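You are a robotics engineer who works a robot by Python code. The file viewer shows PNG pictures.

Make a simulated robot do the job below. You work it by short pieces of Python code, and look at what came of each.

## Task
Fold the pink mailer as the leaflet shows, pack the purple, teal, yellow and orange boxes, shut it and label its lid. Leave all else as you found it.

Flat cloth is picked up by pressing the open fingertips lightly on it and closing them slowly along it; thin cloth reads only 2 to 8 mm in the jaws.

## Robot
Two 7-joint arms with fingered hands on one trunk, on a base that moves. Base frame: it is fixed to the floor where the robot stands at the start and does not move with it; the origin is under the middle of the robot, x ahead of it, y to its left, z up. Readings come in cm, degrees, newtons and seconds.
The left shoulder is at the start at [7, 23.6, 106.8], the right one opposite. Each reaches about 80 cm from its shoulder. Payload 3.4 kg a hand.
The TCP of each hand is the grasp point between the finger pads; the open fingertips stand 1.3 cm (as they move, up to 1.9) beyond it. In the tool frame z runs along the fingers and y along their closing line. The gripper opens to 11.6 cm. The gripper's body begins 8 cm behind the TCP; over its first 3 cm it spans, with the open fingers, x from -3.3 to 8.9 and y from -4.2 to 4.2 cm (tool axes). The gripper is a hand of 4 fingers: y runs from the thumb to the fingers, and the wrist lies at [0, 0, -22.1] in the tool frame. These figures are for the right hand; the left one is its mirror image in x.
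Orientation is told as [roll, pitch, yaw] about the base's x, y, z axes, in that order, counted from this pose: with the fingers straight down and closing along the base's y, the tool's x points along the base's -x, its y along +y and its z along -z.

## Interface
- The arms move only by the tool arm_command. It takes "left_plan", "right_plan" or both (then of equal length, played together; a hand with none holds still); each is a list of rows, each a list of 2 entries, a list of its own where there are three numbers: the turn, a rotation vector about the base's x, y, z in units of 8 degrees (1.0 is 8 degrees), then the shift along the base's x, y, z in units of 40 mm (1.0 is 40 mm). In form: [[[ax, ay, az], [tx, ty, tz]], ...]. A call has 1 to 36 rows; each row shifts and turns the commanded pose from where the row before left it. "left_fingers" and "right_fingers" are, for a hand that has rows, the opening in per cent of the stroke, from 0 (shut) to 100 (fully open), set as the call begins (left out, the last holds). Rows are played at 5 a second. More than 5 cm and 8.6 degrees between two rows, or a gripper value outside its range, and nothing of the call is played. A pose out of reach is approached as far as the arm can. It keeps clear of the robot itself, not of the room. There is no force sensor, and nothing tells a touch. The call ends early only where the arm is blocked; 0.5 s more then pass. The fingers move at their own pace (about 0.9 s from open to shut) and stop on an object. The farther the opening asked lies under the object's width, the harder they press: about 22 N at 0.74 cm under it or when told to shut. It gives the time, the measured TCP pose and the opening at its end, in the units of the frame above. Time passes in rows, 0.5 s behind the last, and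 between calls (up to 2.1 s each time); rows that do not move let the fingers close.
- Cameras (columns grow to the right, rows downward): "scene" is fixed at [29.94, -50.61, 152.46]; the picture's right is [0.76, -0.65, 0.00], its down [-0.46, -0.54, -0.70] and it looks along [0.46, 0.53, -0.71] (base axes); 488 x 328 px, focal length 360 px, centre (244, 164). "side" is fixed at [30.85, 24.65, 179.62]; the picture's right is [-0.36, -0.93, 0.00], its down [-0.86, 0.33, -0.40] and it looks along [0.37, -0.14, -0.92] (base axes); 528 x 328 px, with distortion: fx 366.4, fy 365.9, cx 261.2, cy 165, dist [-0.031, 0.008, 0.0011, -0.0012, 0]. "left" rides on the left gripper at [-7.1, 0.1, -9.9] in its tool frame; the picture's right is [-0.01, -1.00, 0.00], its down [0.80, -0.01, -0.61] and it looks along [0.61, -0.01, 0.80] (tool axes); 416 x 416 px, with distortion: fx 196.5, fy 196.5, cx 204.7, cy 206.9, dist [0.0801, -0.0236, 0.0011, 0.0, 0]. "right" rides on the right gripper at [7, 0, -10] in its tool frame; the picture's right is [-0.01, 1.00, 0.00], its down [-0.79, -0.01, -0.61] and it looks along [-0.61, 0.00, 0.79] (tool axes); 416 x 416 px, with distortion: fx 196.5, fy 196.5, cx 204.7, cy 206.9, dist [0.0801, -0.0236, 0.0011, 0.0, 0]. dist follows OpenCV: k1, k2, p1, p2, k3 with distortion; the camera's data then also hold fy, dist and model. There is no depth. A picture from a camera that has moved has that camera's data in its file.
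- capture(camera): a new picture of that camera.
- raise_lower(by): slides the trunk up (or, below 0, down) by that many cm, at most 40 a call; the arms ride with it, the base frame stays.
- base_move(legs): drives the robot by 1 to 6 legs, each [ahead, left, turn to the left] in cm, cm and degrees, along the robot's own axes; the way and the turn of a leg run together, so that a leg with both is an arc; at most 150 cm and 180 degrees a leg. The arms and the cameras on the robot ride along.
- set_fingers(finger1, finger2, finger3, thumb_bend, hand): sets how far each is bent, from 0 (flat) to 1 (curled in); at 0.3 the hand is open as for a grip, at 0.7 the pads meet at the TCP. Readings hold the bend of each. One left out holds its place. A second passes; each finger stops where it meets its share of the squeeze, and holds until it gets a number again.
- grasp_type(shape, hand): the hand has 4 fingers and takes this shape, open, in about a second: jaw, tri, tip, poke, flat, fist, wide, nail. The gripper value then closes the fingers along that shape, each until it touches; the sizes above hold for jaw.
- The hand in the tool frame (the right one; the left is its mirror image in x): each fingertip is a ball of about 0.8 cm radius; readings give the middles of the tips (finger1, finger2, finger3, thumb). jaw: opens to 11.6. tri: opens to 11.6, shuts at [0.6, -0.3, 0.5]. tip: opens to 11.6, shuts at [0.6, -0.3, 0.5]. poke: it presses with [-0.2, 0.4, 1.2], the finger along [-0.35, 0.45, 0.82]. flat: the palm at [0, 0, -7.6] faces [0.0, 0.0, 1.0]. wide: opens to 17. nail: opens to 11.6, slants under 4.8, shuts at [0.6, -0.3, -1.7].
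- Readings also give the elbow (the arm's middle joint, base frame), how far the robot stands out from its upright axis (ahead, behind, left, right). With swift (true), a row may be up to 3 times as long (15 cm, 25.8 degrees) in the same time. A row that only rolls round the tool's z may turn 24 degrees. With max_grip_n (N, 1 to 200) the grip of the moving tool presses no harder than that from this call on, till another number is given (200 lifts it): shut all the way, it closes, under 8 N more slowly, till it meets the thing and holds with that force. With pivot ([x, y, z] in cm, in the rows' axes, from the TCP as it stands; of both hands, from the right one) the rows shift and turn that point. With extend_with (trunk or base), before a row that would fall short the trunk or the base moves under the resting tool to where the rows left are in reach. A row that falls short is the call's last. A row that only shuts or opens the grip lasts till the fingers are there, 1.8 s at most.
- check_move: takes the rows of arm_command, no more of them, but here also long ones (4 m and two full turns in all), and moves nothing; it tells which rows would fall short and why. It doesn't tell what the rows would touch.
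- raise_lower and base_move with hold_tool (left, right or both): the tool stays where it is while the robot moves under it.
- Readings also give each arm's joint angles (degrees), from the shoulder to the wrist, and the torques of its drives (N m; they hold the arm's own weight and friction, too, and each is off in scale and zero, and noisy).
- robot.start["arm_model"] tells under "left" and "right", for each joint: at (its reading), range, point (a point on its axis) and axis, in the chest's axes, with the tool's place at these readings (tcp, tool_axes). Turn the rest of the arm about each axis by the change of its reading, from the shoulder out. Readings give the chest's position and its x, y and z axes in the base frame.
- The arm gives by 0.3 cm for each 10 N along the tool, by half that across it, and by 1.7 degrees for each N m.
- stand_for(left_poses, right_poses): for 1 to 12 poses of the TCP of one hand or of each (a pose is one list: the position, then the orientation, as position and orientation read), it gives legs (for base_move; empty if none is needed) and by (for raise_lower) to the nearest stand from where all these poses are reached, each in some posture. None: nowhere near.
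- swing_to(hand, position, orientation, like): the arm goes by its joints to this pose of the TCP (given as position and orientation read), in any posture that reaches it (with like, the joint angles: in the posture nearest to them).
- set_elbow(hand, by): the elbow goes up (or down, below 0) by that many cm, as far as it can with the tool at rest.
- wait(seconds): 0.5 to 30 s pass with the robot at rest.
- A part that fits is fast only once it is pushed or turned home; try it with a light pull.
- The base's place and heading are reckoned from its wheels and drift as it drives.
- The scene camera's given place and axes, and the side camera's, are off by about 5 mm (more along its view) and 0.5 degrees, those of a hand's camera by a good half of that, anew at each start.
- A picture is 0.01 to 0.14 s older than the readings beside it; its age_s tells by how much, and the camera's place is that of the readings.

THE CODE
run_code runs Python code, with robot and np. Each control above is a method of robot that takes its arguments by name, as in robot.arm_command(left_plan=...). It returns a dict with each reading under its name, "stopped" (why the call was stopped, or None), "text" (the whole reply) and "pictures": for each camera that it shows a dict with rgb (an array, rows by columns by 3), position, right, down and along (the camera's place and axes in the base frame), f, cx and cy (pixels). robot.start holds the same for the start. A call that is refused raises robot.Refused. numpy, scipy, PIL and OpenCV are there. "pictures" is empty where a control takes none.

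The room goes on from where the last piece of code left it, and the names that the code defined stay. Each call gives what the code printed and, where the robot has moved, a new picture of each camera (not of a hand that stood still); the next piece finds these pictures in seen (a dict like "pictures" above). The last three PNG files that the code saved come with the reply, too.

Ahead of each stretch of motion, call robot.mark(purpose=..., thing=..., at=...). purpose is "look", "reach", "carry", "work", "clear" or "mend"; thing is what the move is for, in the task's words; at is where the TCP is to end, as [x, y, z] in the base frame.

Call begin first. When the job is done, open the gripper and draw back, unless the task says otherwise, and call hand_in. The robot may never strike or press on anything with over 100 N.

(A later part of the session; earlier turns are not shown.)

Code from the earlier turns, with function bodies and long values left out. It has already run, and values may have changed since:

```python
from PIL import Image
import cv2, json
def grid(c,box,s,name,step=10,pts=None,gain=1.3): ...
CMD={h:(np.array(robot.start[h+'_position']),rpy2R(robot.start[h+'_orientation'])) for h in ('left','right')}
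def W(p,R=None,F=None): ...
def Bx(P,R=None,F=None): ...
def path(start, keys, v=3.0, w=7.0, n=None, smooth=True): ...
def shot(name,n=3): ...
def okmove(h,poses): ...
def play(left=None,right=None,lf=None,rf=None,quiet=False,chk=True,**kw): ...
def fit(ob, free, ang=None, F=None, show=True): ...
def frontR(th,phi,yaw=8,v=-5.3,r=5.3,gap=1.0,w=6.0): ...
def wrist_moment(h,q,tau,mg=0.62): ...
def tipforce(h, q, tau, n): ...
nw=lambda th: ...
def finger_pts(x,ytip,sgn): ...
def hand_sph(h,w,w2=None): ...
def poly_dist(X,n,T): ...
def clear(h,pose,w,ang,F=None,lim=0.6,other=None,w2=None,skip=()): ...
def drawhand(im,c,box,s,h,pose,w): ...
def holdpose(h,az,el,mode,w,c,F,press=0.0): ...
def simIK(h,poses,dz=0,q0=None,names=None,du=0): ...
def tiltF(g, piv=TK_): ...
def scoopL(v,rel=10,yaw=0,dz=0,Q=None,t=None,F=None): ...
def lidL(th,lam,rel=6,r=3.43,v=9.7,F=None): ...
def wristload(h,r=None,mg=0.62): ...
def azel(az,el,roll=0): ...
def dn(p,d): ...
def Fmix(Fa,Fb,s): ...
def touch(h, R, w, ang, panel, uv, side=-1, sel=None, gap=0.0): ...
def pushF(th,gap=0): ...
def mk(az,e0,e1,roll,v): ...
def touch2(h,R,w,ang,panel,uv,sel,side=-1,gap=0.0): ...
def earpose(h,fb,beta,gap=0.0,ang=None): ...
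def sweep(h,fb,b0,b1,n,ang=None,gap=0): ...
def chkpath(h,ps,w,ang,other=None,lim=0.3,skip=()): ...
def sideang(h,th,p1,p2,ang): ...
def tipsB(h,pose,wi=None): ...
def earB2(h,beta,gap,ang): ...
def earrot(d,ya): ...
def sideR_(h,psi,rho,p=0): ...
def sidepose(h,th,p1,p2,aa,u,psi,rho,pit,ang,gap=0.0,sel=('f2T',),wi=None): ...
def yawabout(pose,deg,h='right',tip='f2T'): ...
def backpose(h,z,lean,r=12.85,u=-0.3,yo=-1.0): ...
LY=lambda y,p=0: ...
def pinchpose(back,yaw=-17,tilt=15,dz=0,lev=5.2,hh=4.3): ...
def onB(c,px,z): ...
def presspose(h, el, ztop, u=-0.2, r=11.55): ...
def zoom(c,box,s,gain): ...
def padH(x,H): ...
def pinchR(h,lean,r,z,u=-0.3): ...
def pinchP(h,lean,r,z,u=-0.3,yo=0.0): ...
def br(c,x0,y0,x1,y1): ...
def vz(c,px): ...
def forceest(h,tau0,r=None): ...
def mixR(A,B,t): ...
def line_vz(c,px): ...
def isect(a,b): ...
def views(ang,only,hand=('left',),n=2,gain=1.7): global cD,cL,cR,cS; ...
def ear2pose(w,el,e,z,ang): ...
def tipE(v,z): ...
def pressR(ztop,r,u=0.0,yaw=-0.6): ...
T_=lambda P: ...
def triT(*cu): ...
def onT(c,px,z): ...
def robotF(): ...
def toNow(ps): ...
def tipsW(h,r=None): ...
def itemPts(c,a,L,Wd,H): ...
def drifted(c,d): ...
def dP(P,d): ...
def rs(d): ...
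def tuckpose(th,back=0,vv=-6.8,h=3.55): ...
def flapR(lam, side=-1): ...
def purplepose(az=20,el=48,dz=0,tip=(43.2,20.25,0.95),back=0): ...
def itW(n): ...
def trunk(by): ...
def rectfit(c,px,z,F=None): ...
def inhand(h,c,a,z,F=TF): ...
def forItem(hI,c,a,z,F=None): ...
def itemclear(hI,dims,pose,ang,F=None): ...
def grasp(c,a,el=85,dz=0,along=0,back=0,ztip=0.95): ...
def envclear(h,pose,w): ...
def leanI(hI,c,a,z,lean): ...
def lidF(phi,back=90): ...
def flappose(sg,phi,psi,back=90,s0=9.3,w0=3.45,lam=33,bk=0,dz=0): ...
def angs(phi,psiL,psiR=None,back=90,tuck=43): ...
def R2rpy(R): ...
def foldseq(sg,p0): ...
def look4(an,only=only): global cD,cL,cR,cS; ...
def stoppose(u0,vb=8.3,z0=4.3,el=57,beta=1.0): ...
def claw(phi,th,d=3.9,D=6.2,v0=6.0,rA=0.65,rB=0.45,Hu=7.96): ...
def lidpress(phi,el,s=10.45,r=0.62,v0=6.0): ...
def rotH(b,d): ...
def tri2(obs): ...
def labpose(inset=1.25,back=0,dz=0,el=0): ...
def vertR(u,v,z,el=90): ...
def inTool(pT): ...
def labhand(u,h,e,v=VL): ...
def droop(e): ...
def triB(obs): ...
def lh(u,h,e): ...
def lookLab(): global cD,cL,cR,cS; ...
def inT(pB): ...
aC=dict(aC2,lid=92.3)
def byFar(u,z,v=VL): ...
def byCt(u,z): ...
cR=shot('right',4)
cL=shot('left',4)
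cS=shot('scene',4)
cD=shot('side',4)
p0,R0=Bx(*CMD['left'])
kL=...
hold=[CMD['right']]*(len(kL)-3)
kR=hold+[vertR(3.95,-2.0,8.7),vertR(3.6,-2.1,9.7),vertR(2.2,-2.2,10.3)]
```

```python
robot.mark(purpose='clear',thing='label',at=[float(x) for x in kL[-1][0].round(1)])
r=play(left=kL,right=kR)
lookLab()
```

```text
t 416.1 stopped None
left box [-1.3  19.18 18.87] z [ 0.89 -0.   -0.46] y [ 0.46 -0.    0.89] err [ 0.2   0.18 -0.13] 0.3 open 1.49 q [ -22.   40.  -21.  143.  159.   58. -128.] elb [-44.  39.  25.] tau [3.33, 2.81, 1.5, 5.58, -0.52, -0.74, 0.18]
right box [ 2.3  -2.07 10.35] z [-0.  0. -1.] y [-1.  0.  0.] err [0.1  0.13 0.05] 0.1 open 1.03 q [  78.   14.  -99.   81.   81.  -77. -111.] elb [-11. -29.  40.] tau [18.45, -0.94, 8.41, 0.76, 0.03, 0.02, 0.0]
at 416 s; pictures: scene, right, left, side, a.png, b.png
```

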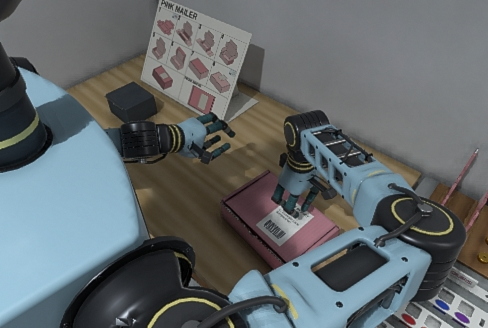

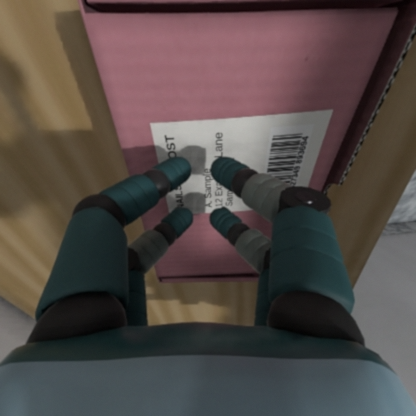

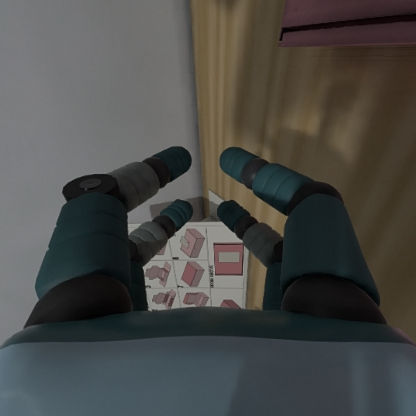

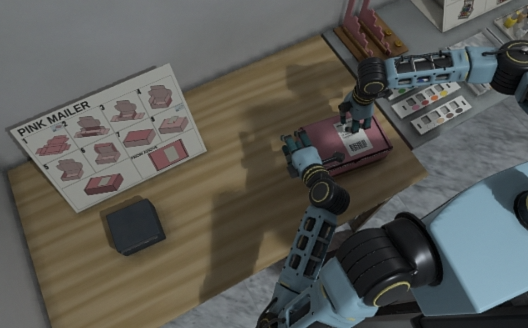

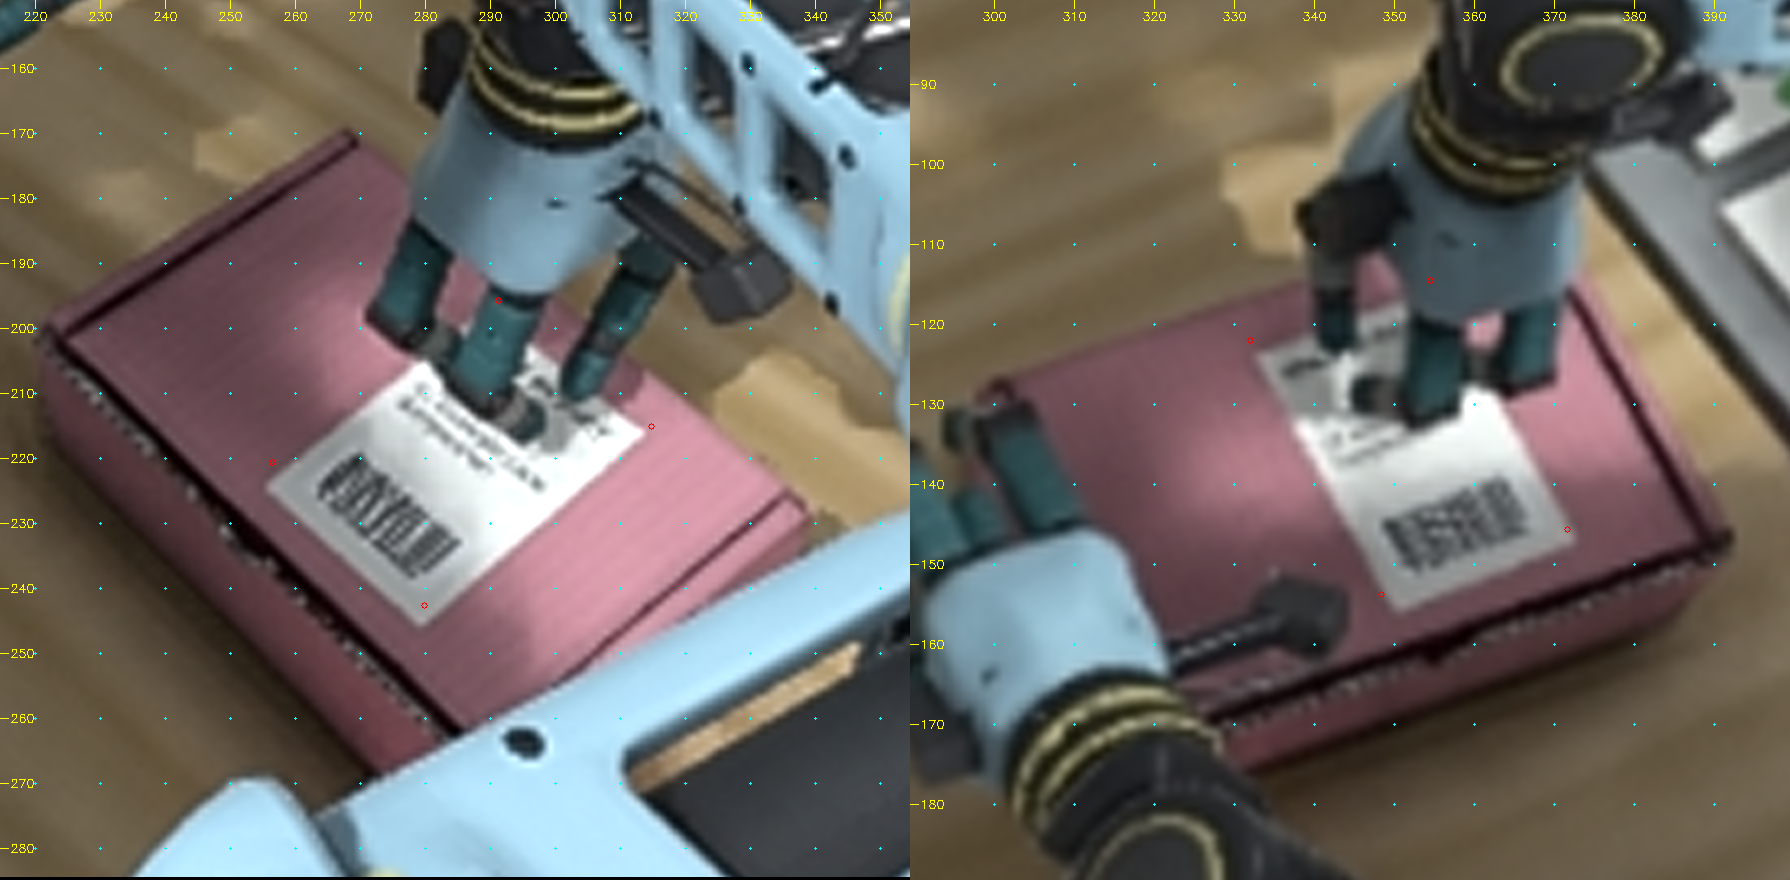

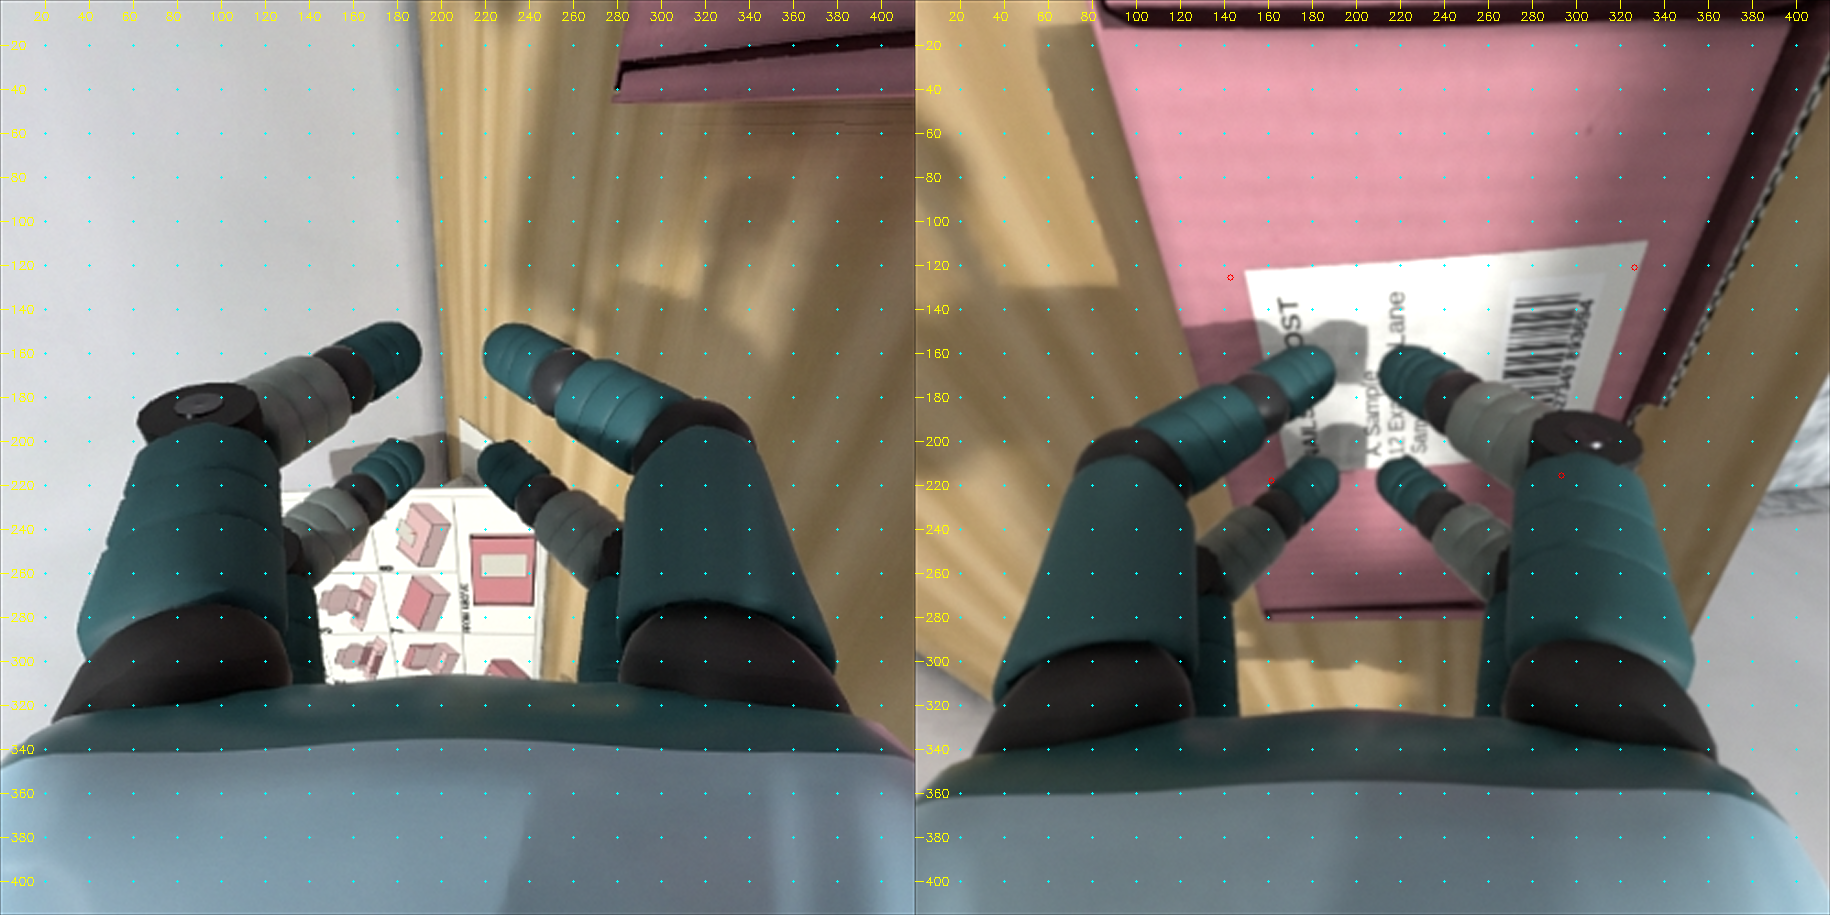

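```python
print('near -v',triB([(cR,(332.5,109)),(cS,(279.5,246)),(cD,(372.5,147))]))
print('near +v',triB([(cS,(255.5,224.3)),(cD,(350.3,156.3))]))
print('far -v',triB([(cR,(149,123)),(cS,(313.7,216))]))
print(onB(cD,[[332.7,123.5],[350.3,156.3],[372.5,147]],6.8).round(2))
print(onB(cS,[[313.7,216],[279.5,246],[255.5,224.3]],6.8).round(2))
# lid corners
print('lid',onB(cS,[[224.5,202],[269.5,171.5],[335.5,226]],6.8).round(2), onB(cD,[[301.5,128],[389,148]],6.8).round(2))
```

```text
near -v (array([-5.89, -6.35,  6.54]), [[-0.1, 0.2], [0.5, 0.6], [0.9, 0.0]])
near +v (array([-6.15,  1.45,  6.57]), [[-0.2, 0.1], [-0.1, -0.3]])
far -v (array([ 5.43, -6.04,  7.26]), [[0.0, 0.1], [0.5, 0.3]])
[[ 5.5   1.75  6.8 ]
 [-6.32  1.58  6.8 ]
 [-5.88 -5.97  6.8 ]]
[[ 5.7  -5.72  6.8 ]
 [-5.99 -6.27  6.8 ]
 [-6.2   1.34  6.8 ]]
lid [[ -7.6   10.99   6.8 ]
 [  7.58  11.3    6.8 ]
 [  7.39 -10.81   6.8 ]] [[  7.36  11.28   6.8 ]
 [ -7.88 -10.43   6.8 ]]
at 416 s; pictures: none, as the robot has not moved
```

```python
vv=-2.25
k=[vertR(0.4,vv,9.9),vertR(-0.2,vv,8.9),vertR(-0.2,vv,8.1),vertR(-0.2,vv,7.75),vertR(-0.2,vv,7.75),vertR(-0.2,vv,7.75),vertR(-0.2,vv,7.75),
   vertR(-0.2,vv,8.7),vertR(-1.0,vv,9.6),vertR(-3.1,vv,9.6),vertR(-3.9,vv,8.8),vertR(-3.9,vv,8.0),vertR(-3.9,vv,7.62),vertR(-3.9,vv,7.62),vertR(-3.9,vv,7.62)]
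print(okmove('right',k))
robot.mark(purpose='work',thing='label',at=[float(x) for x in k[-1][0].round(1)])
r=play(right=k)
print(np.array([Bx(t) for t in tipsW('right')]).round(2))
lookLab()
```

```text
ok
t 419.2 stopped None
left box [-1.31 19.14 18.91] z [ 0.89 -0.   -0.46] y [ 0.46 -0.    0.89] err [ 0.19  0.14 -0.09] 0.3 open 1.49 q [ -22.   40.  -21.  143.  159.   58. -128.] elb [-44.  39.  25.] tau [2.49, 2.63, 1.61, 5.59, -0.36, -0.76, 0.06]
right box [-3.83 -2.27  8.16] z [ 0.01 -0.   -1.  ] y [-1.    0.01 -0.01] err [ 0.07 -0.02  0.54] 0.4 open 1.04 q [  77.   18. -103.   95.   75.  -75.  -99.] elb [-12. -31.  39.] tau [10.24, -0.22, 3.05, 1.27, 0.44, 0.04, -0.01]
[[-5.13 -4.18  7.62]
 [-5.14 -0.44  7.73]
 [-2.68 -0.44  7.74]
 [-2.53 -4.26  7.74]]
at 419 s; pictures: scene, right, side, a.png, b.png
```

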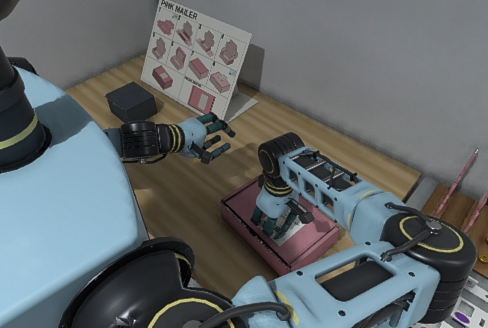

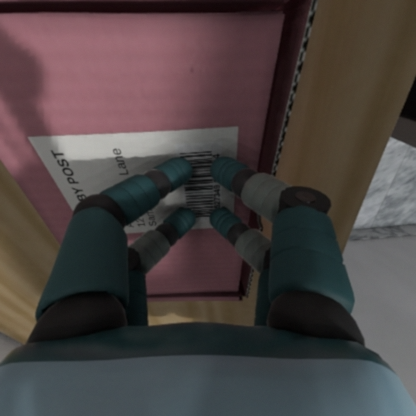

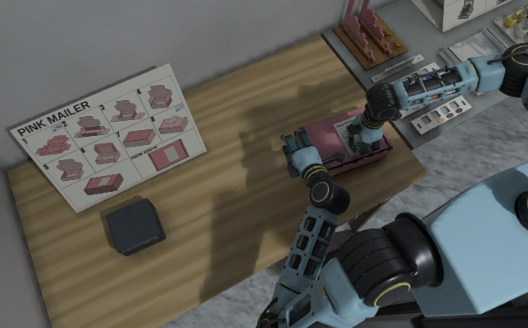

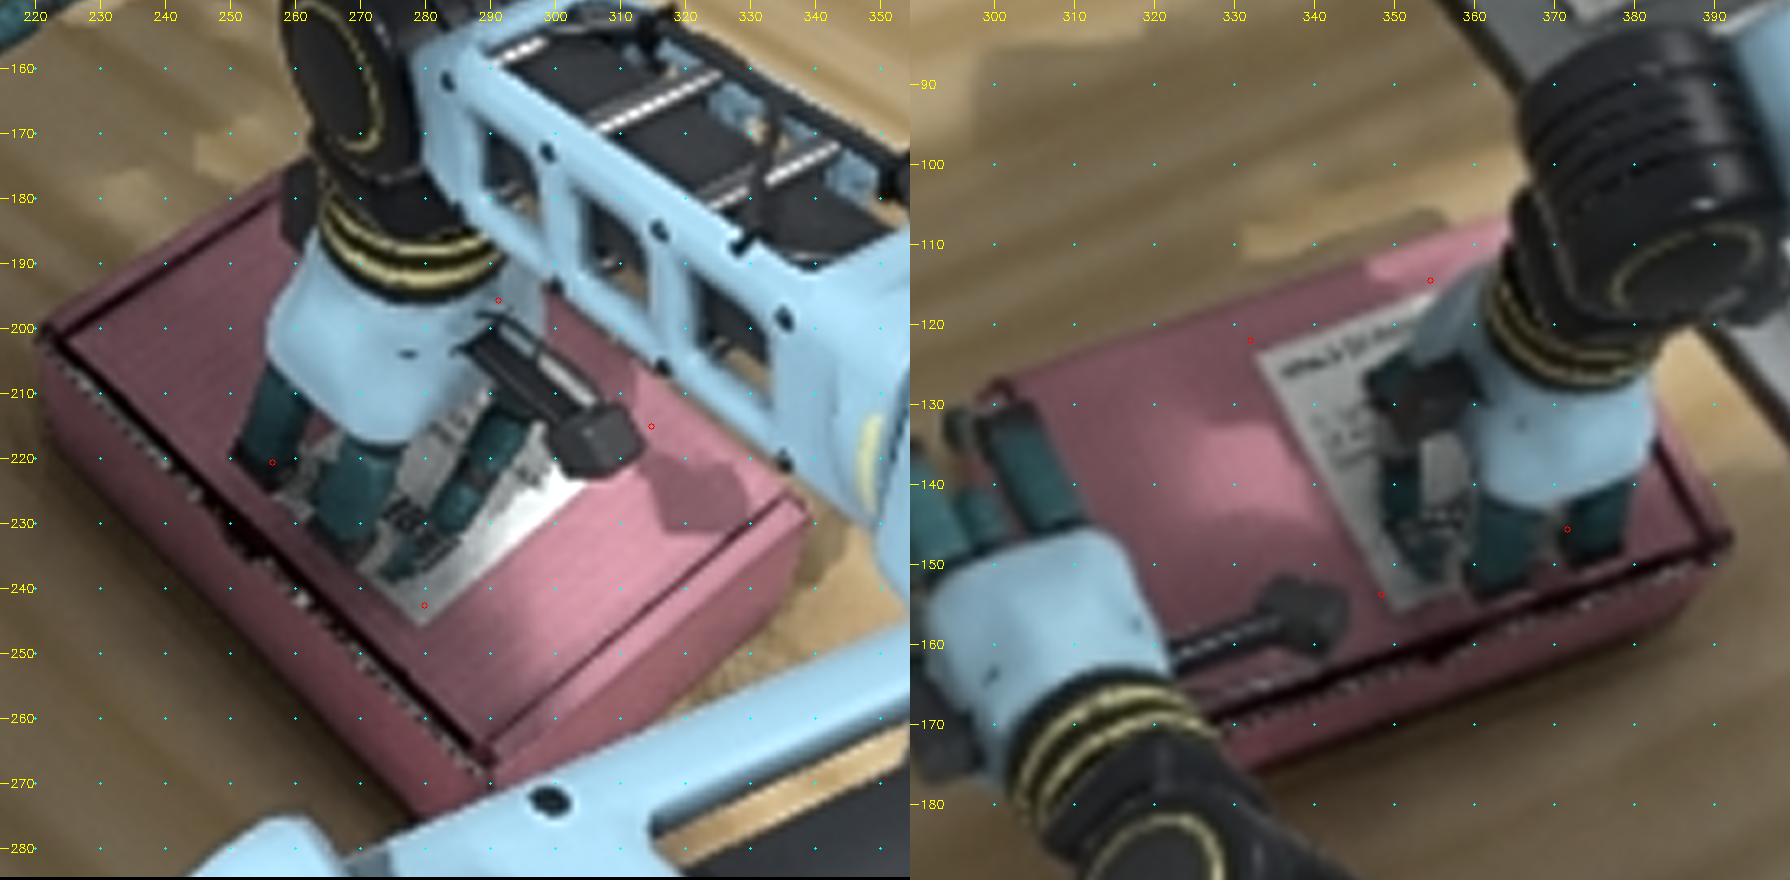

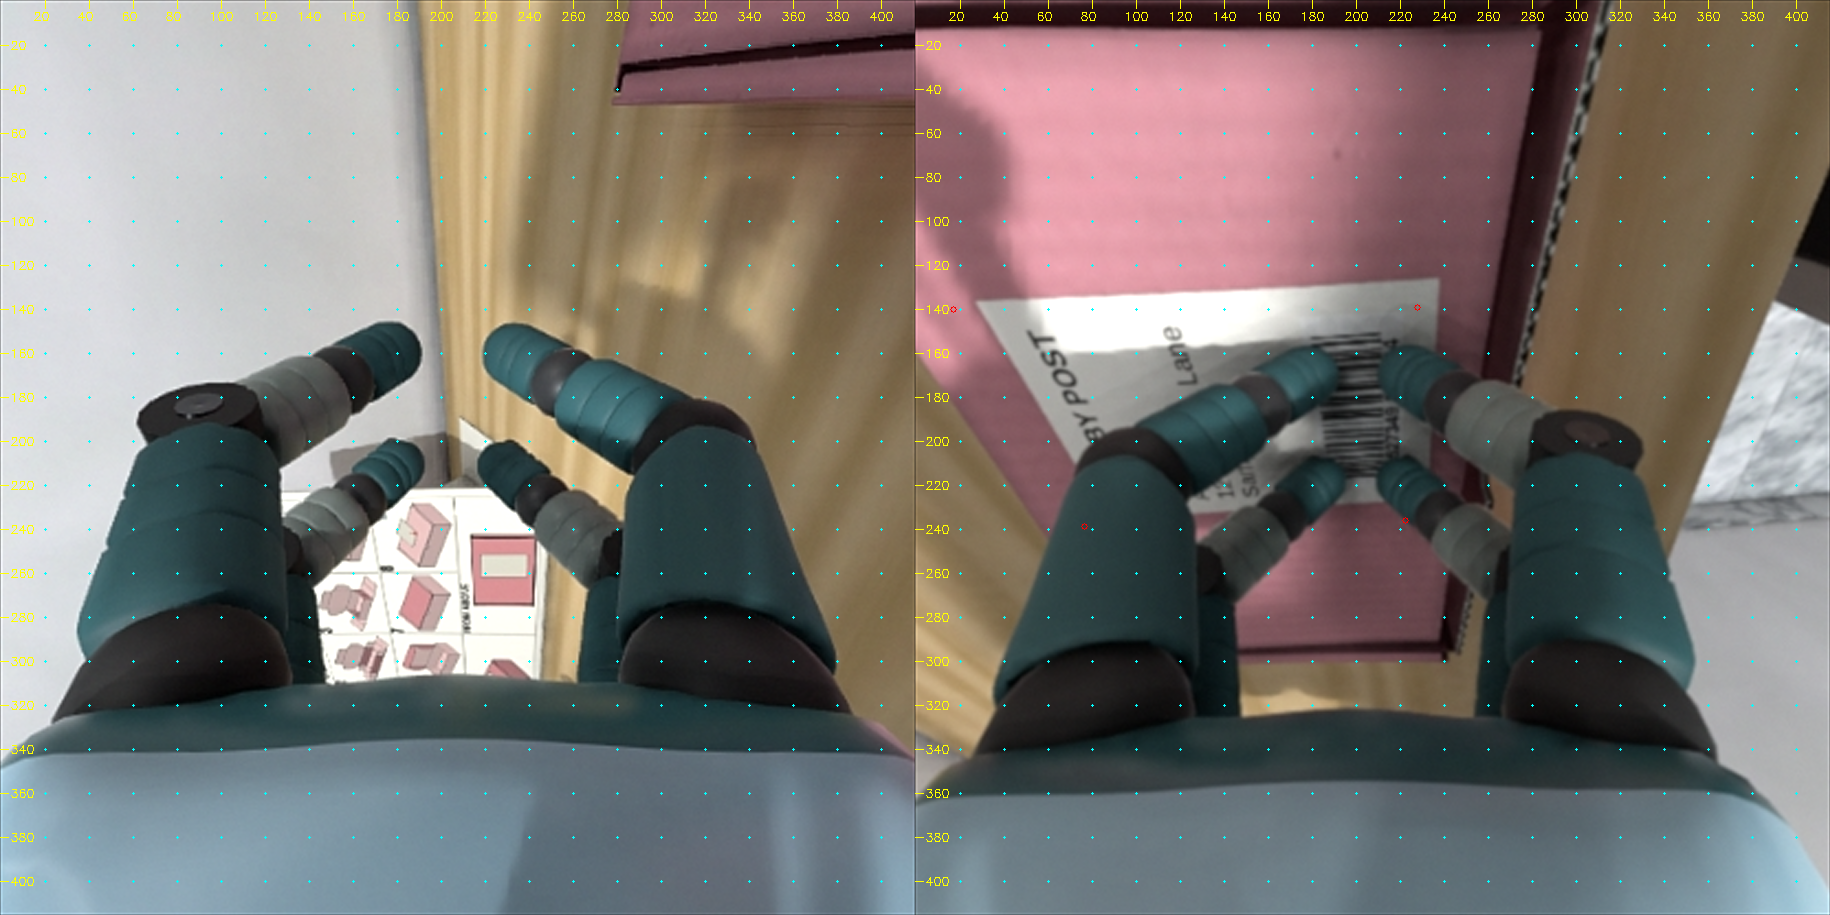

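```python
k1=[vertR(-3.9,vv,8.8),vertR(-3.95,vv-0.1,10.6)]
k2=path(k1[-1],[vertR(-4.5,-4,15.5),vertR(-6,-9,24)],v=3.2)
kl=path(CMD['left'],[W([0,21,24],azel(0,27,0))],n=len(k2))
print(okmove('right',k1+k2),okmove('left',kl),len(k2))
if okmove('right',k1+k2)=='ok' and okmove('left',kl)=='ok':
    robot.mark(purpose='clear',thing='pink mailer',at=[float(x) for x in k2[-1][0].round(1)])
    play(right=k1,quiet=True)
    r=play(left=kl,right=k2,lf=100,rf=100)
    lookLab()
```

```text
ok ('2', 'joint 4, 5 at its end (1 is at the shoul') 5
at 419 s; pictures: scene, side
```

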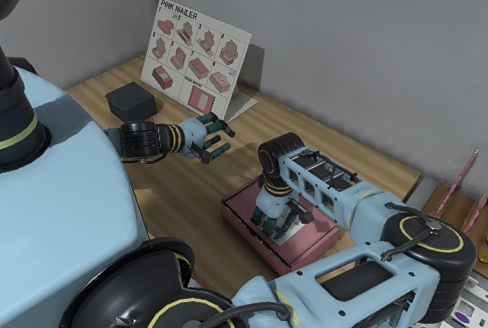

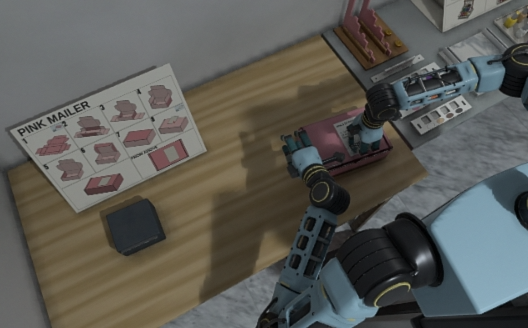

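```python
for end in ([3,19.5,23],[3,19,21.5],None):
    kl=path(CMD['left'],[W(end,azel(0,27,0))],n=len(k2)) if end else [CMD['left']]*len(k2)
    o=okmove('left',kl); print(end,o)
    if o=='ok': break
robot.mark(purpose='clear',thing='pink mailer',at=[float(x) for x in k2[-1][0].round(1)])
play(right=k1,quiet=True)
r=play(left=kl,right=k2,lf=100,rf=100)
lookLab()
```

```text
[3, 19.5, 23] ('3', 'joint 4, 5 at its end (1 is at the shoul')
[3, 19, 21.5] ('4', 'joint 5 at its end (1 is at the shoulder')
None ok
t 421.8 stopped None
left box [-1.33 19.04 18.85] z [ 0.89 -0.   -0.46] y [ 0.46 -0.    0.89] err [ 0.17  0.04 -0.15] 0.3 open 11.63 q [ -22.   40.  -21.  143.  159.   58. -128.] elb [-44.  39.  25.] tau [2.91, 2.82, 1.6, 6.09, -0.55, -0.66, 0.06]
right box [-6.07 -8.86 24.19] z [ 0.  0. -1.] y [-1.  0. -0.] err [-0.07  0.14  0.19] 0.2 open 11.58 q [ 91.  36. -91. 117.  91. -90. -99.] elb [-14. -39.  46.] tau [16.18, -0.6, 8.72, 0.08, 0.07, -0.02, -0.03]
at 422 s; pictures: scene, right, left, side, a.png, b.png
```

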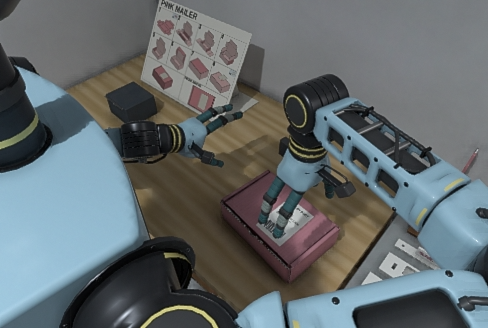

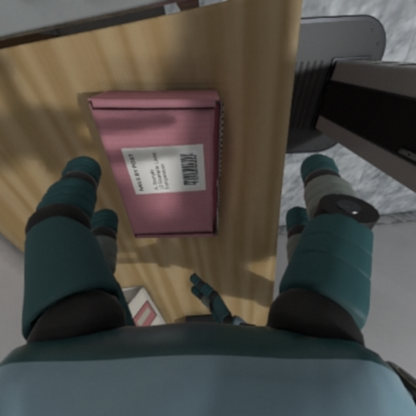

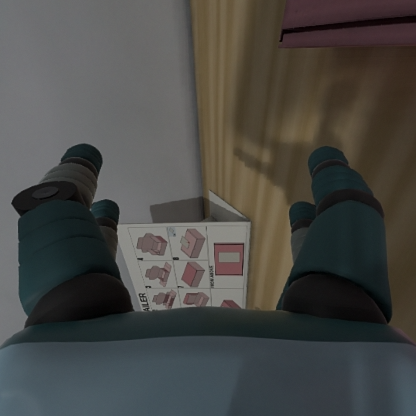

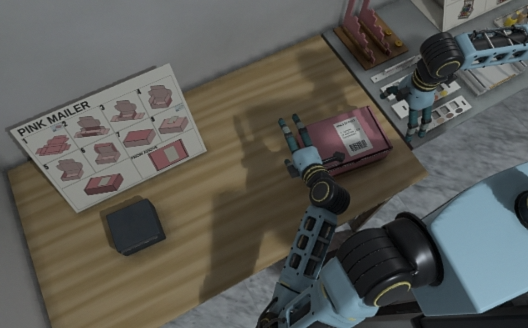

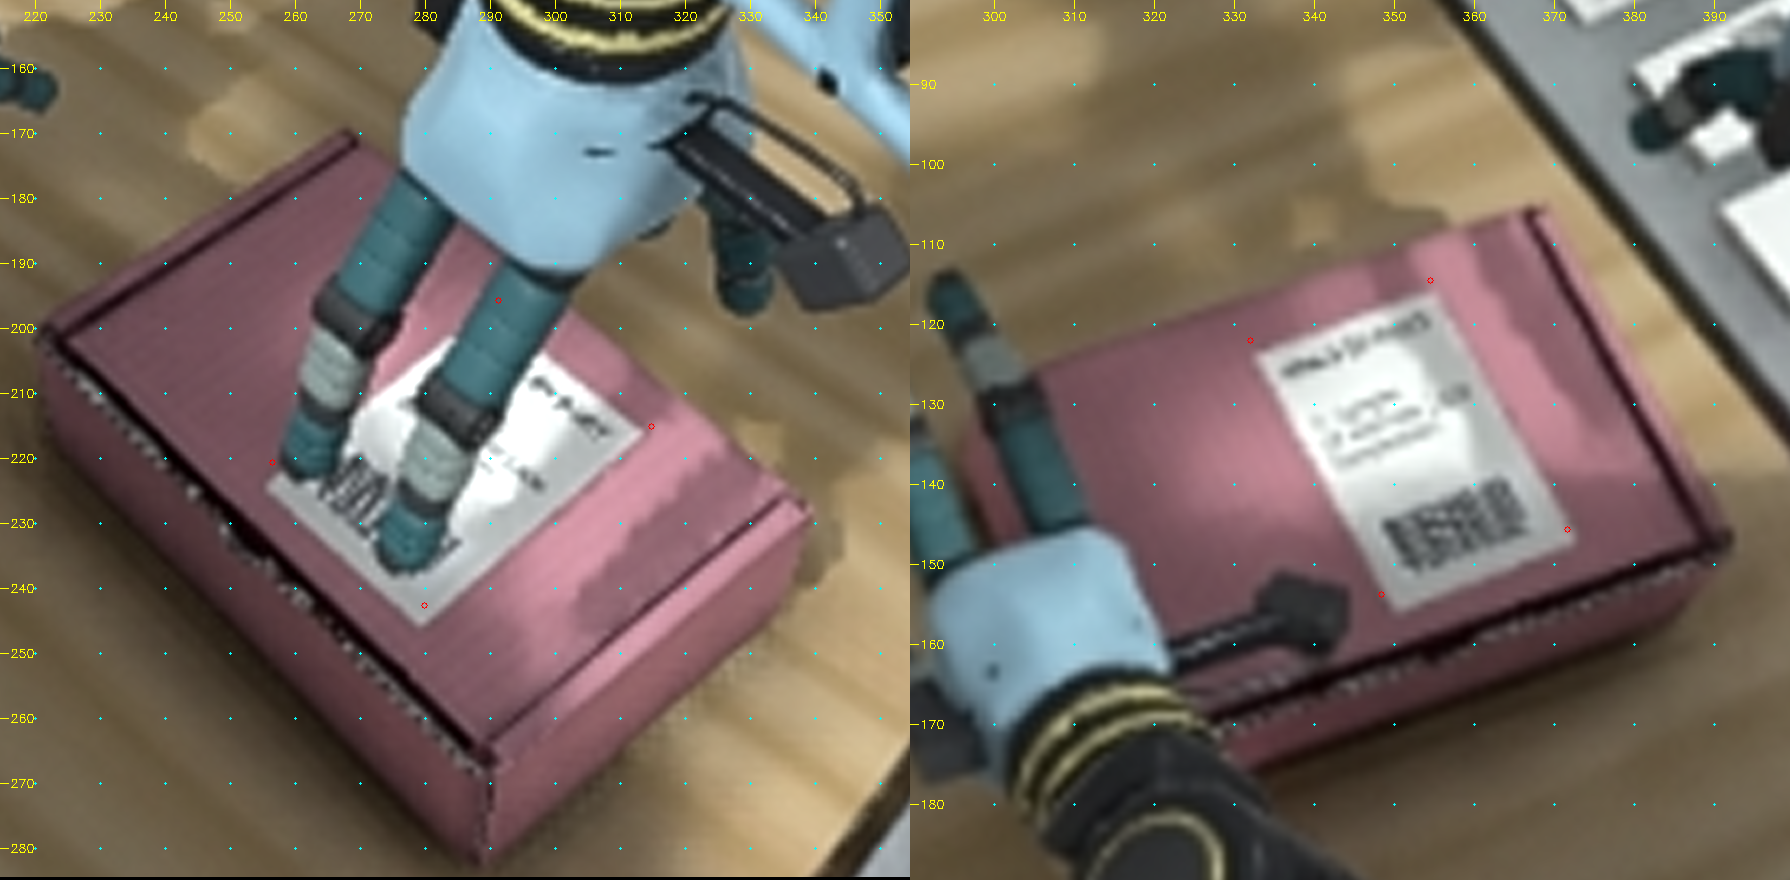

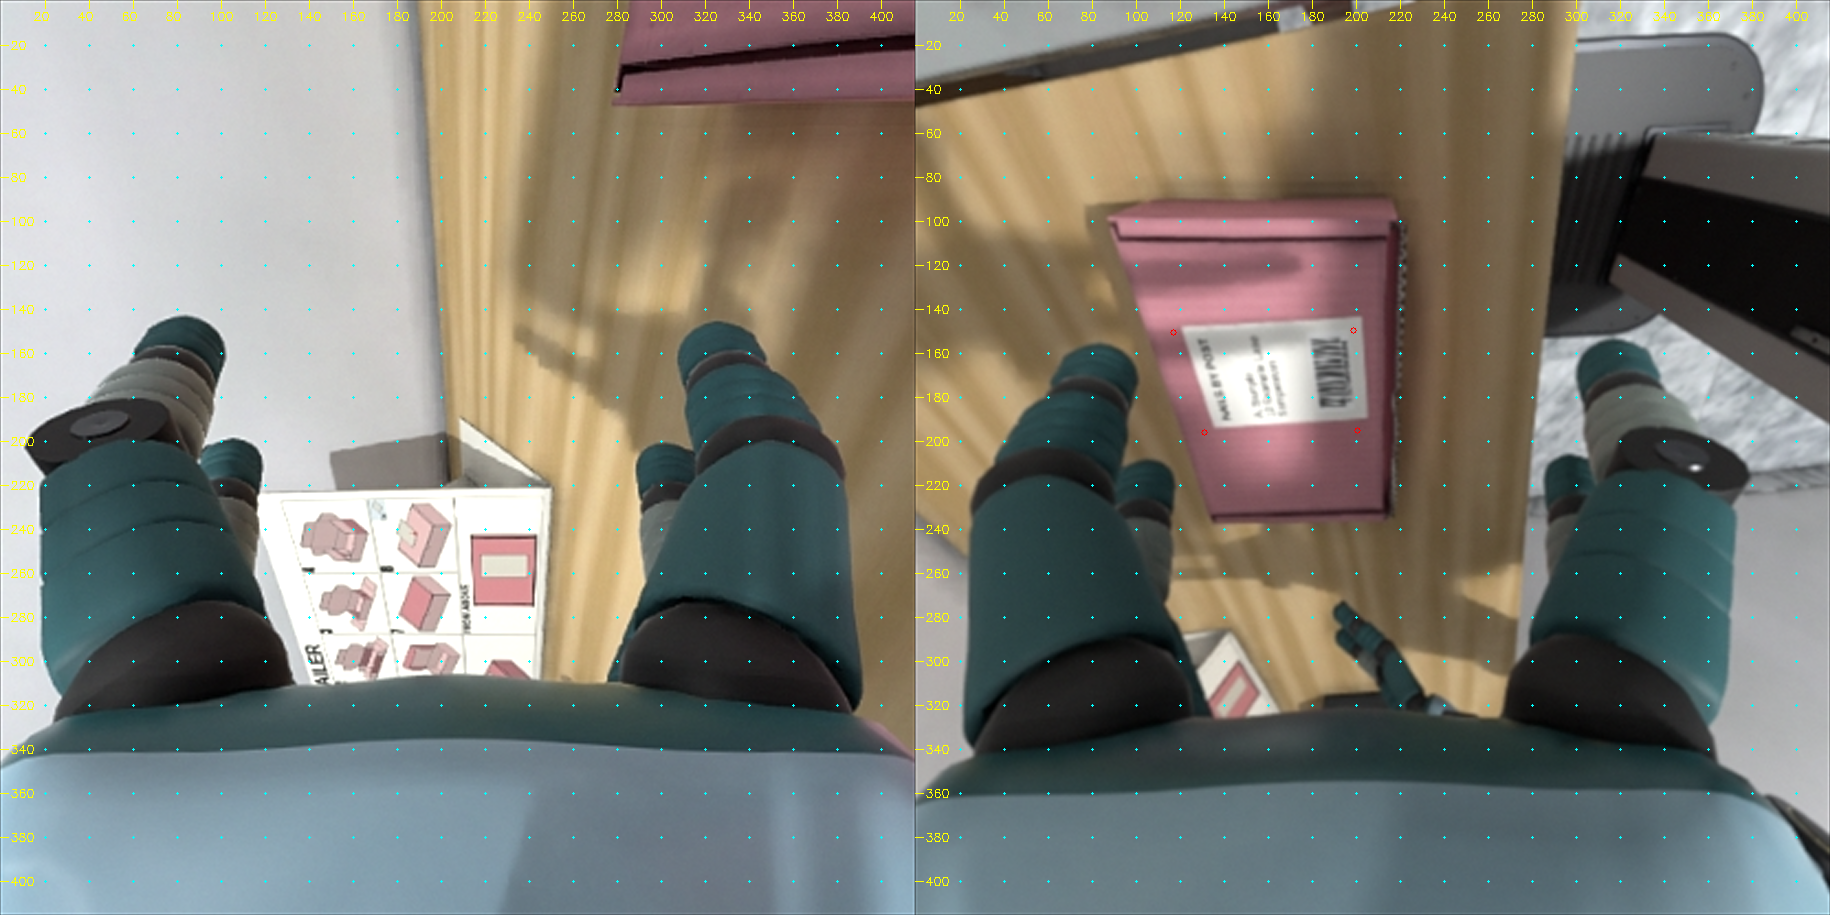

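```python
s0=robot.start['pictures']
def up(a,k=1.7): return cv2.resize(a,None,fx=k,fy=k,interpolation=cv2.INTER_CUBIC)
nS=robot.capture(camera='scene')['pictures']['scene']['rgb']; nD=robot.capture(camera='side')['pictures']['side']['rgb']
top=np.hstack([up(s0['side']['rgb']),up(nD)]); bot=np.hstack([up(s0['scene']['rgb']),up(nS)])
bot=np.pad(bot,((0,0),(0,top.shape[1]-bot.shape[1]),(0,0)))
Image.fromarray(np.clip(np.vstack([top,bot])*1.3,0,255).astype(np.uint8)).save('a.png')
cR=shot('right',4); cD=shot('side',4)
a=grid(cR,(80,80,235,245),5.5,None,gain=1.5,step=20); b=grid(cD,(0,55,215,220),5.5,None,gain=1.4,step=50)
Image.fromarray(np.hstack([a,b])).save('b.png')
print(onB(cR,[[120.5,148],[202.5,143.5],[205,189.5],[134.5,194]],6.8).round(2))
print(onB(cR,[[92,108],[213,109],[212,232],[134,233.5]],6.8).round(2))
```

```text
[[ 5.41 -6.1   6.8 ]
 [-6.02 -6.6   6.8 ]
 [-6.24  0.94  6.8 ]
 [ 5.34  1.58  6.8 ]]
[[  7.37 -11.05   6.8 ]
 [ -7.43 -10.85   6.8 ]
 [ -7.43  10.67   6.8 ]
 [  7.53  10.63   6.8 ]]
at 422 s; pictures: a.png
```

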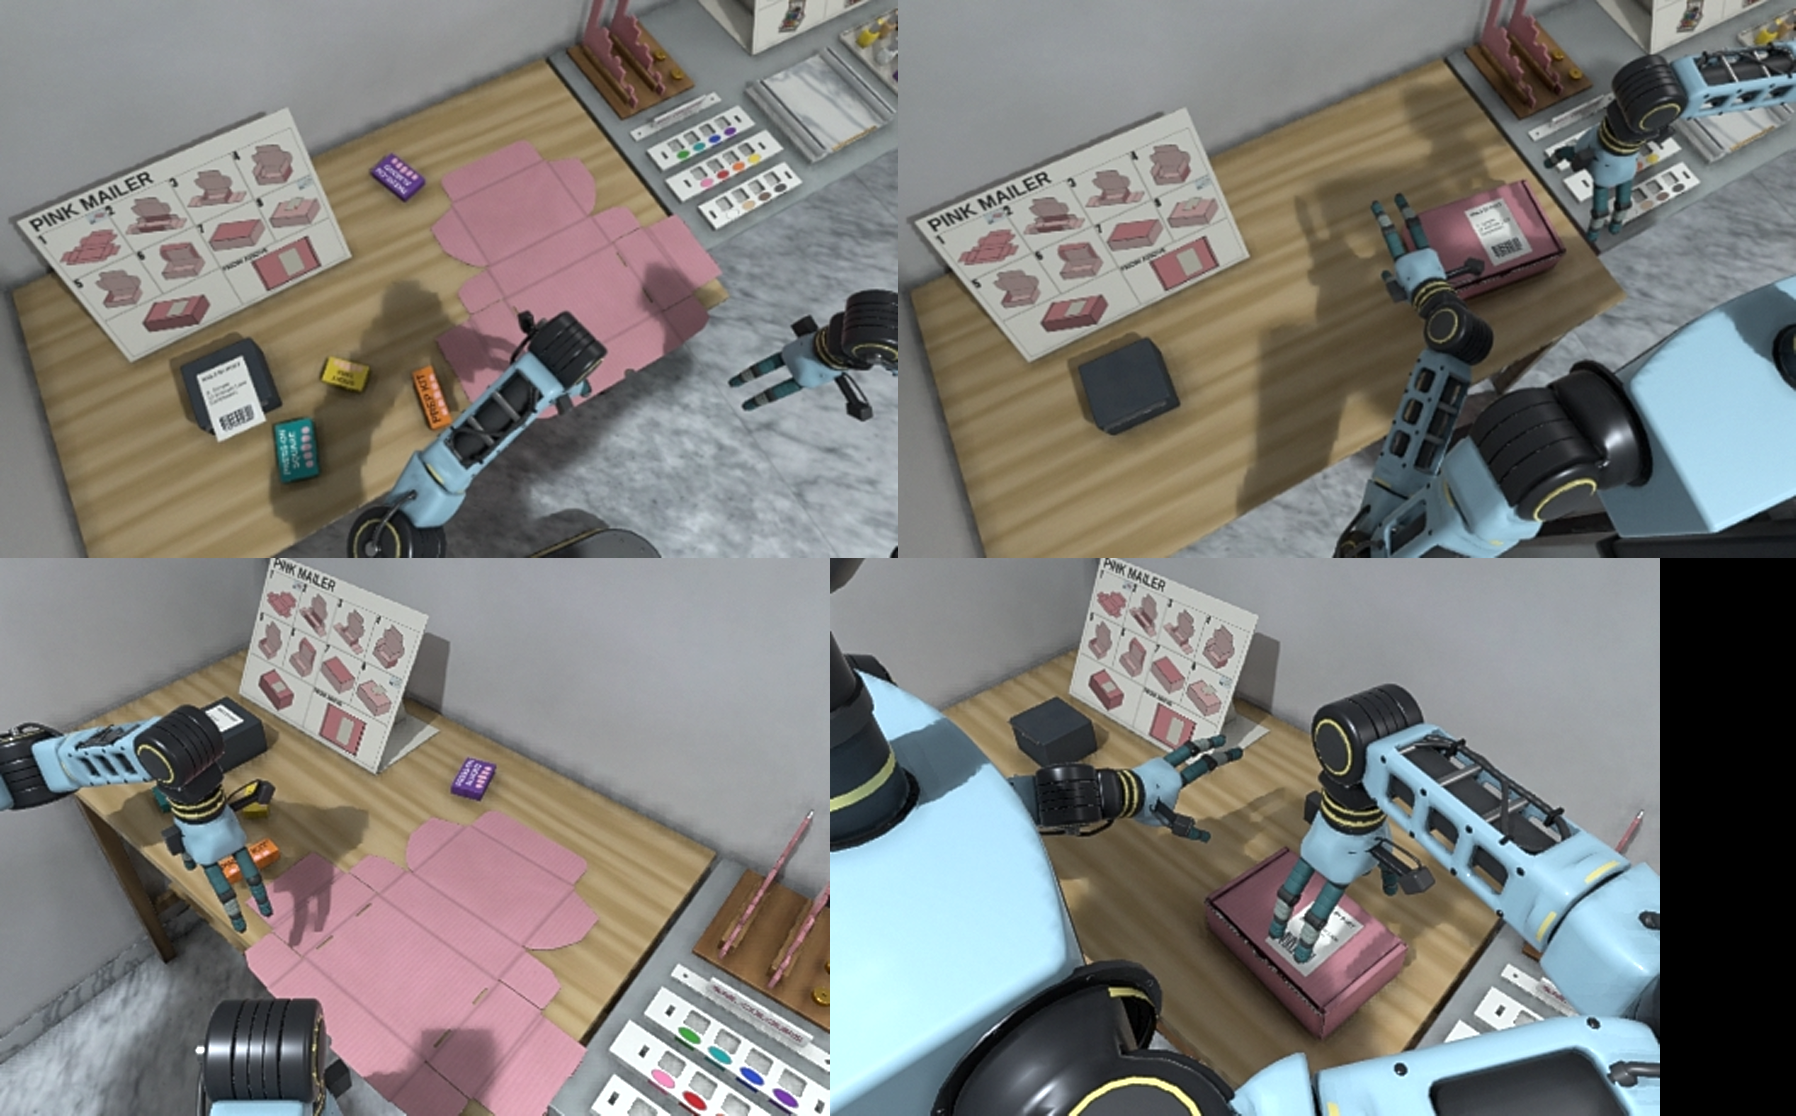

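Request:
hand_in()

```text
Handed in.
```

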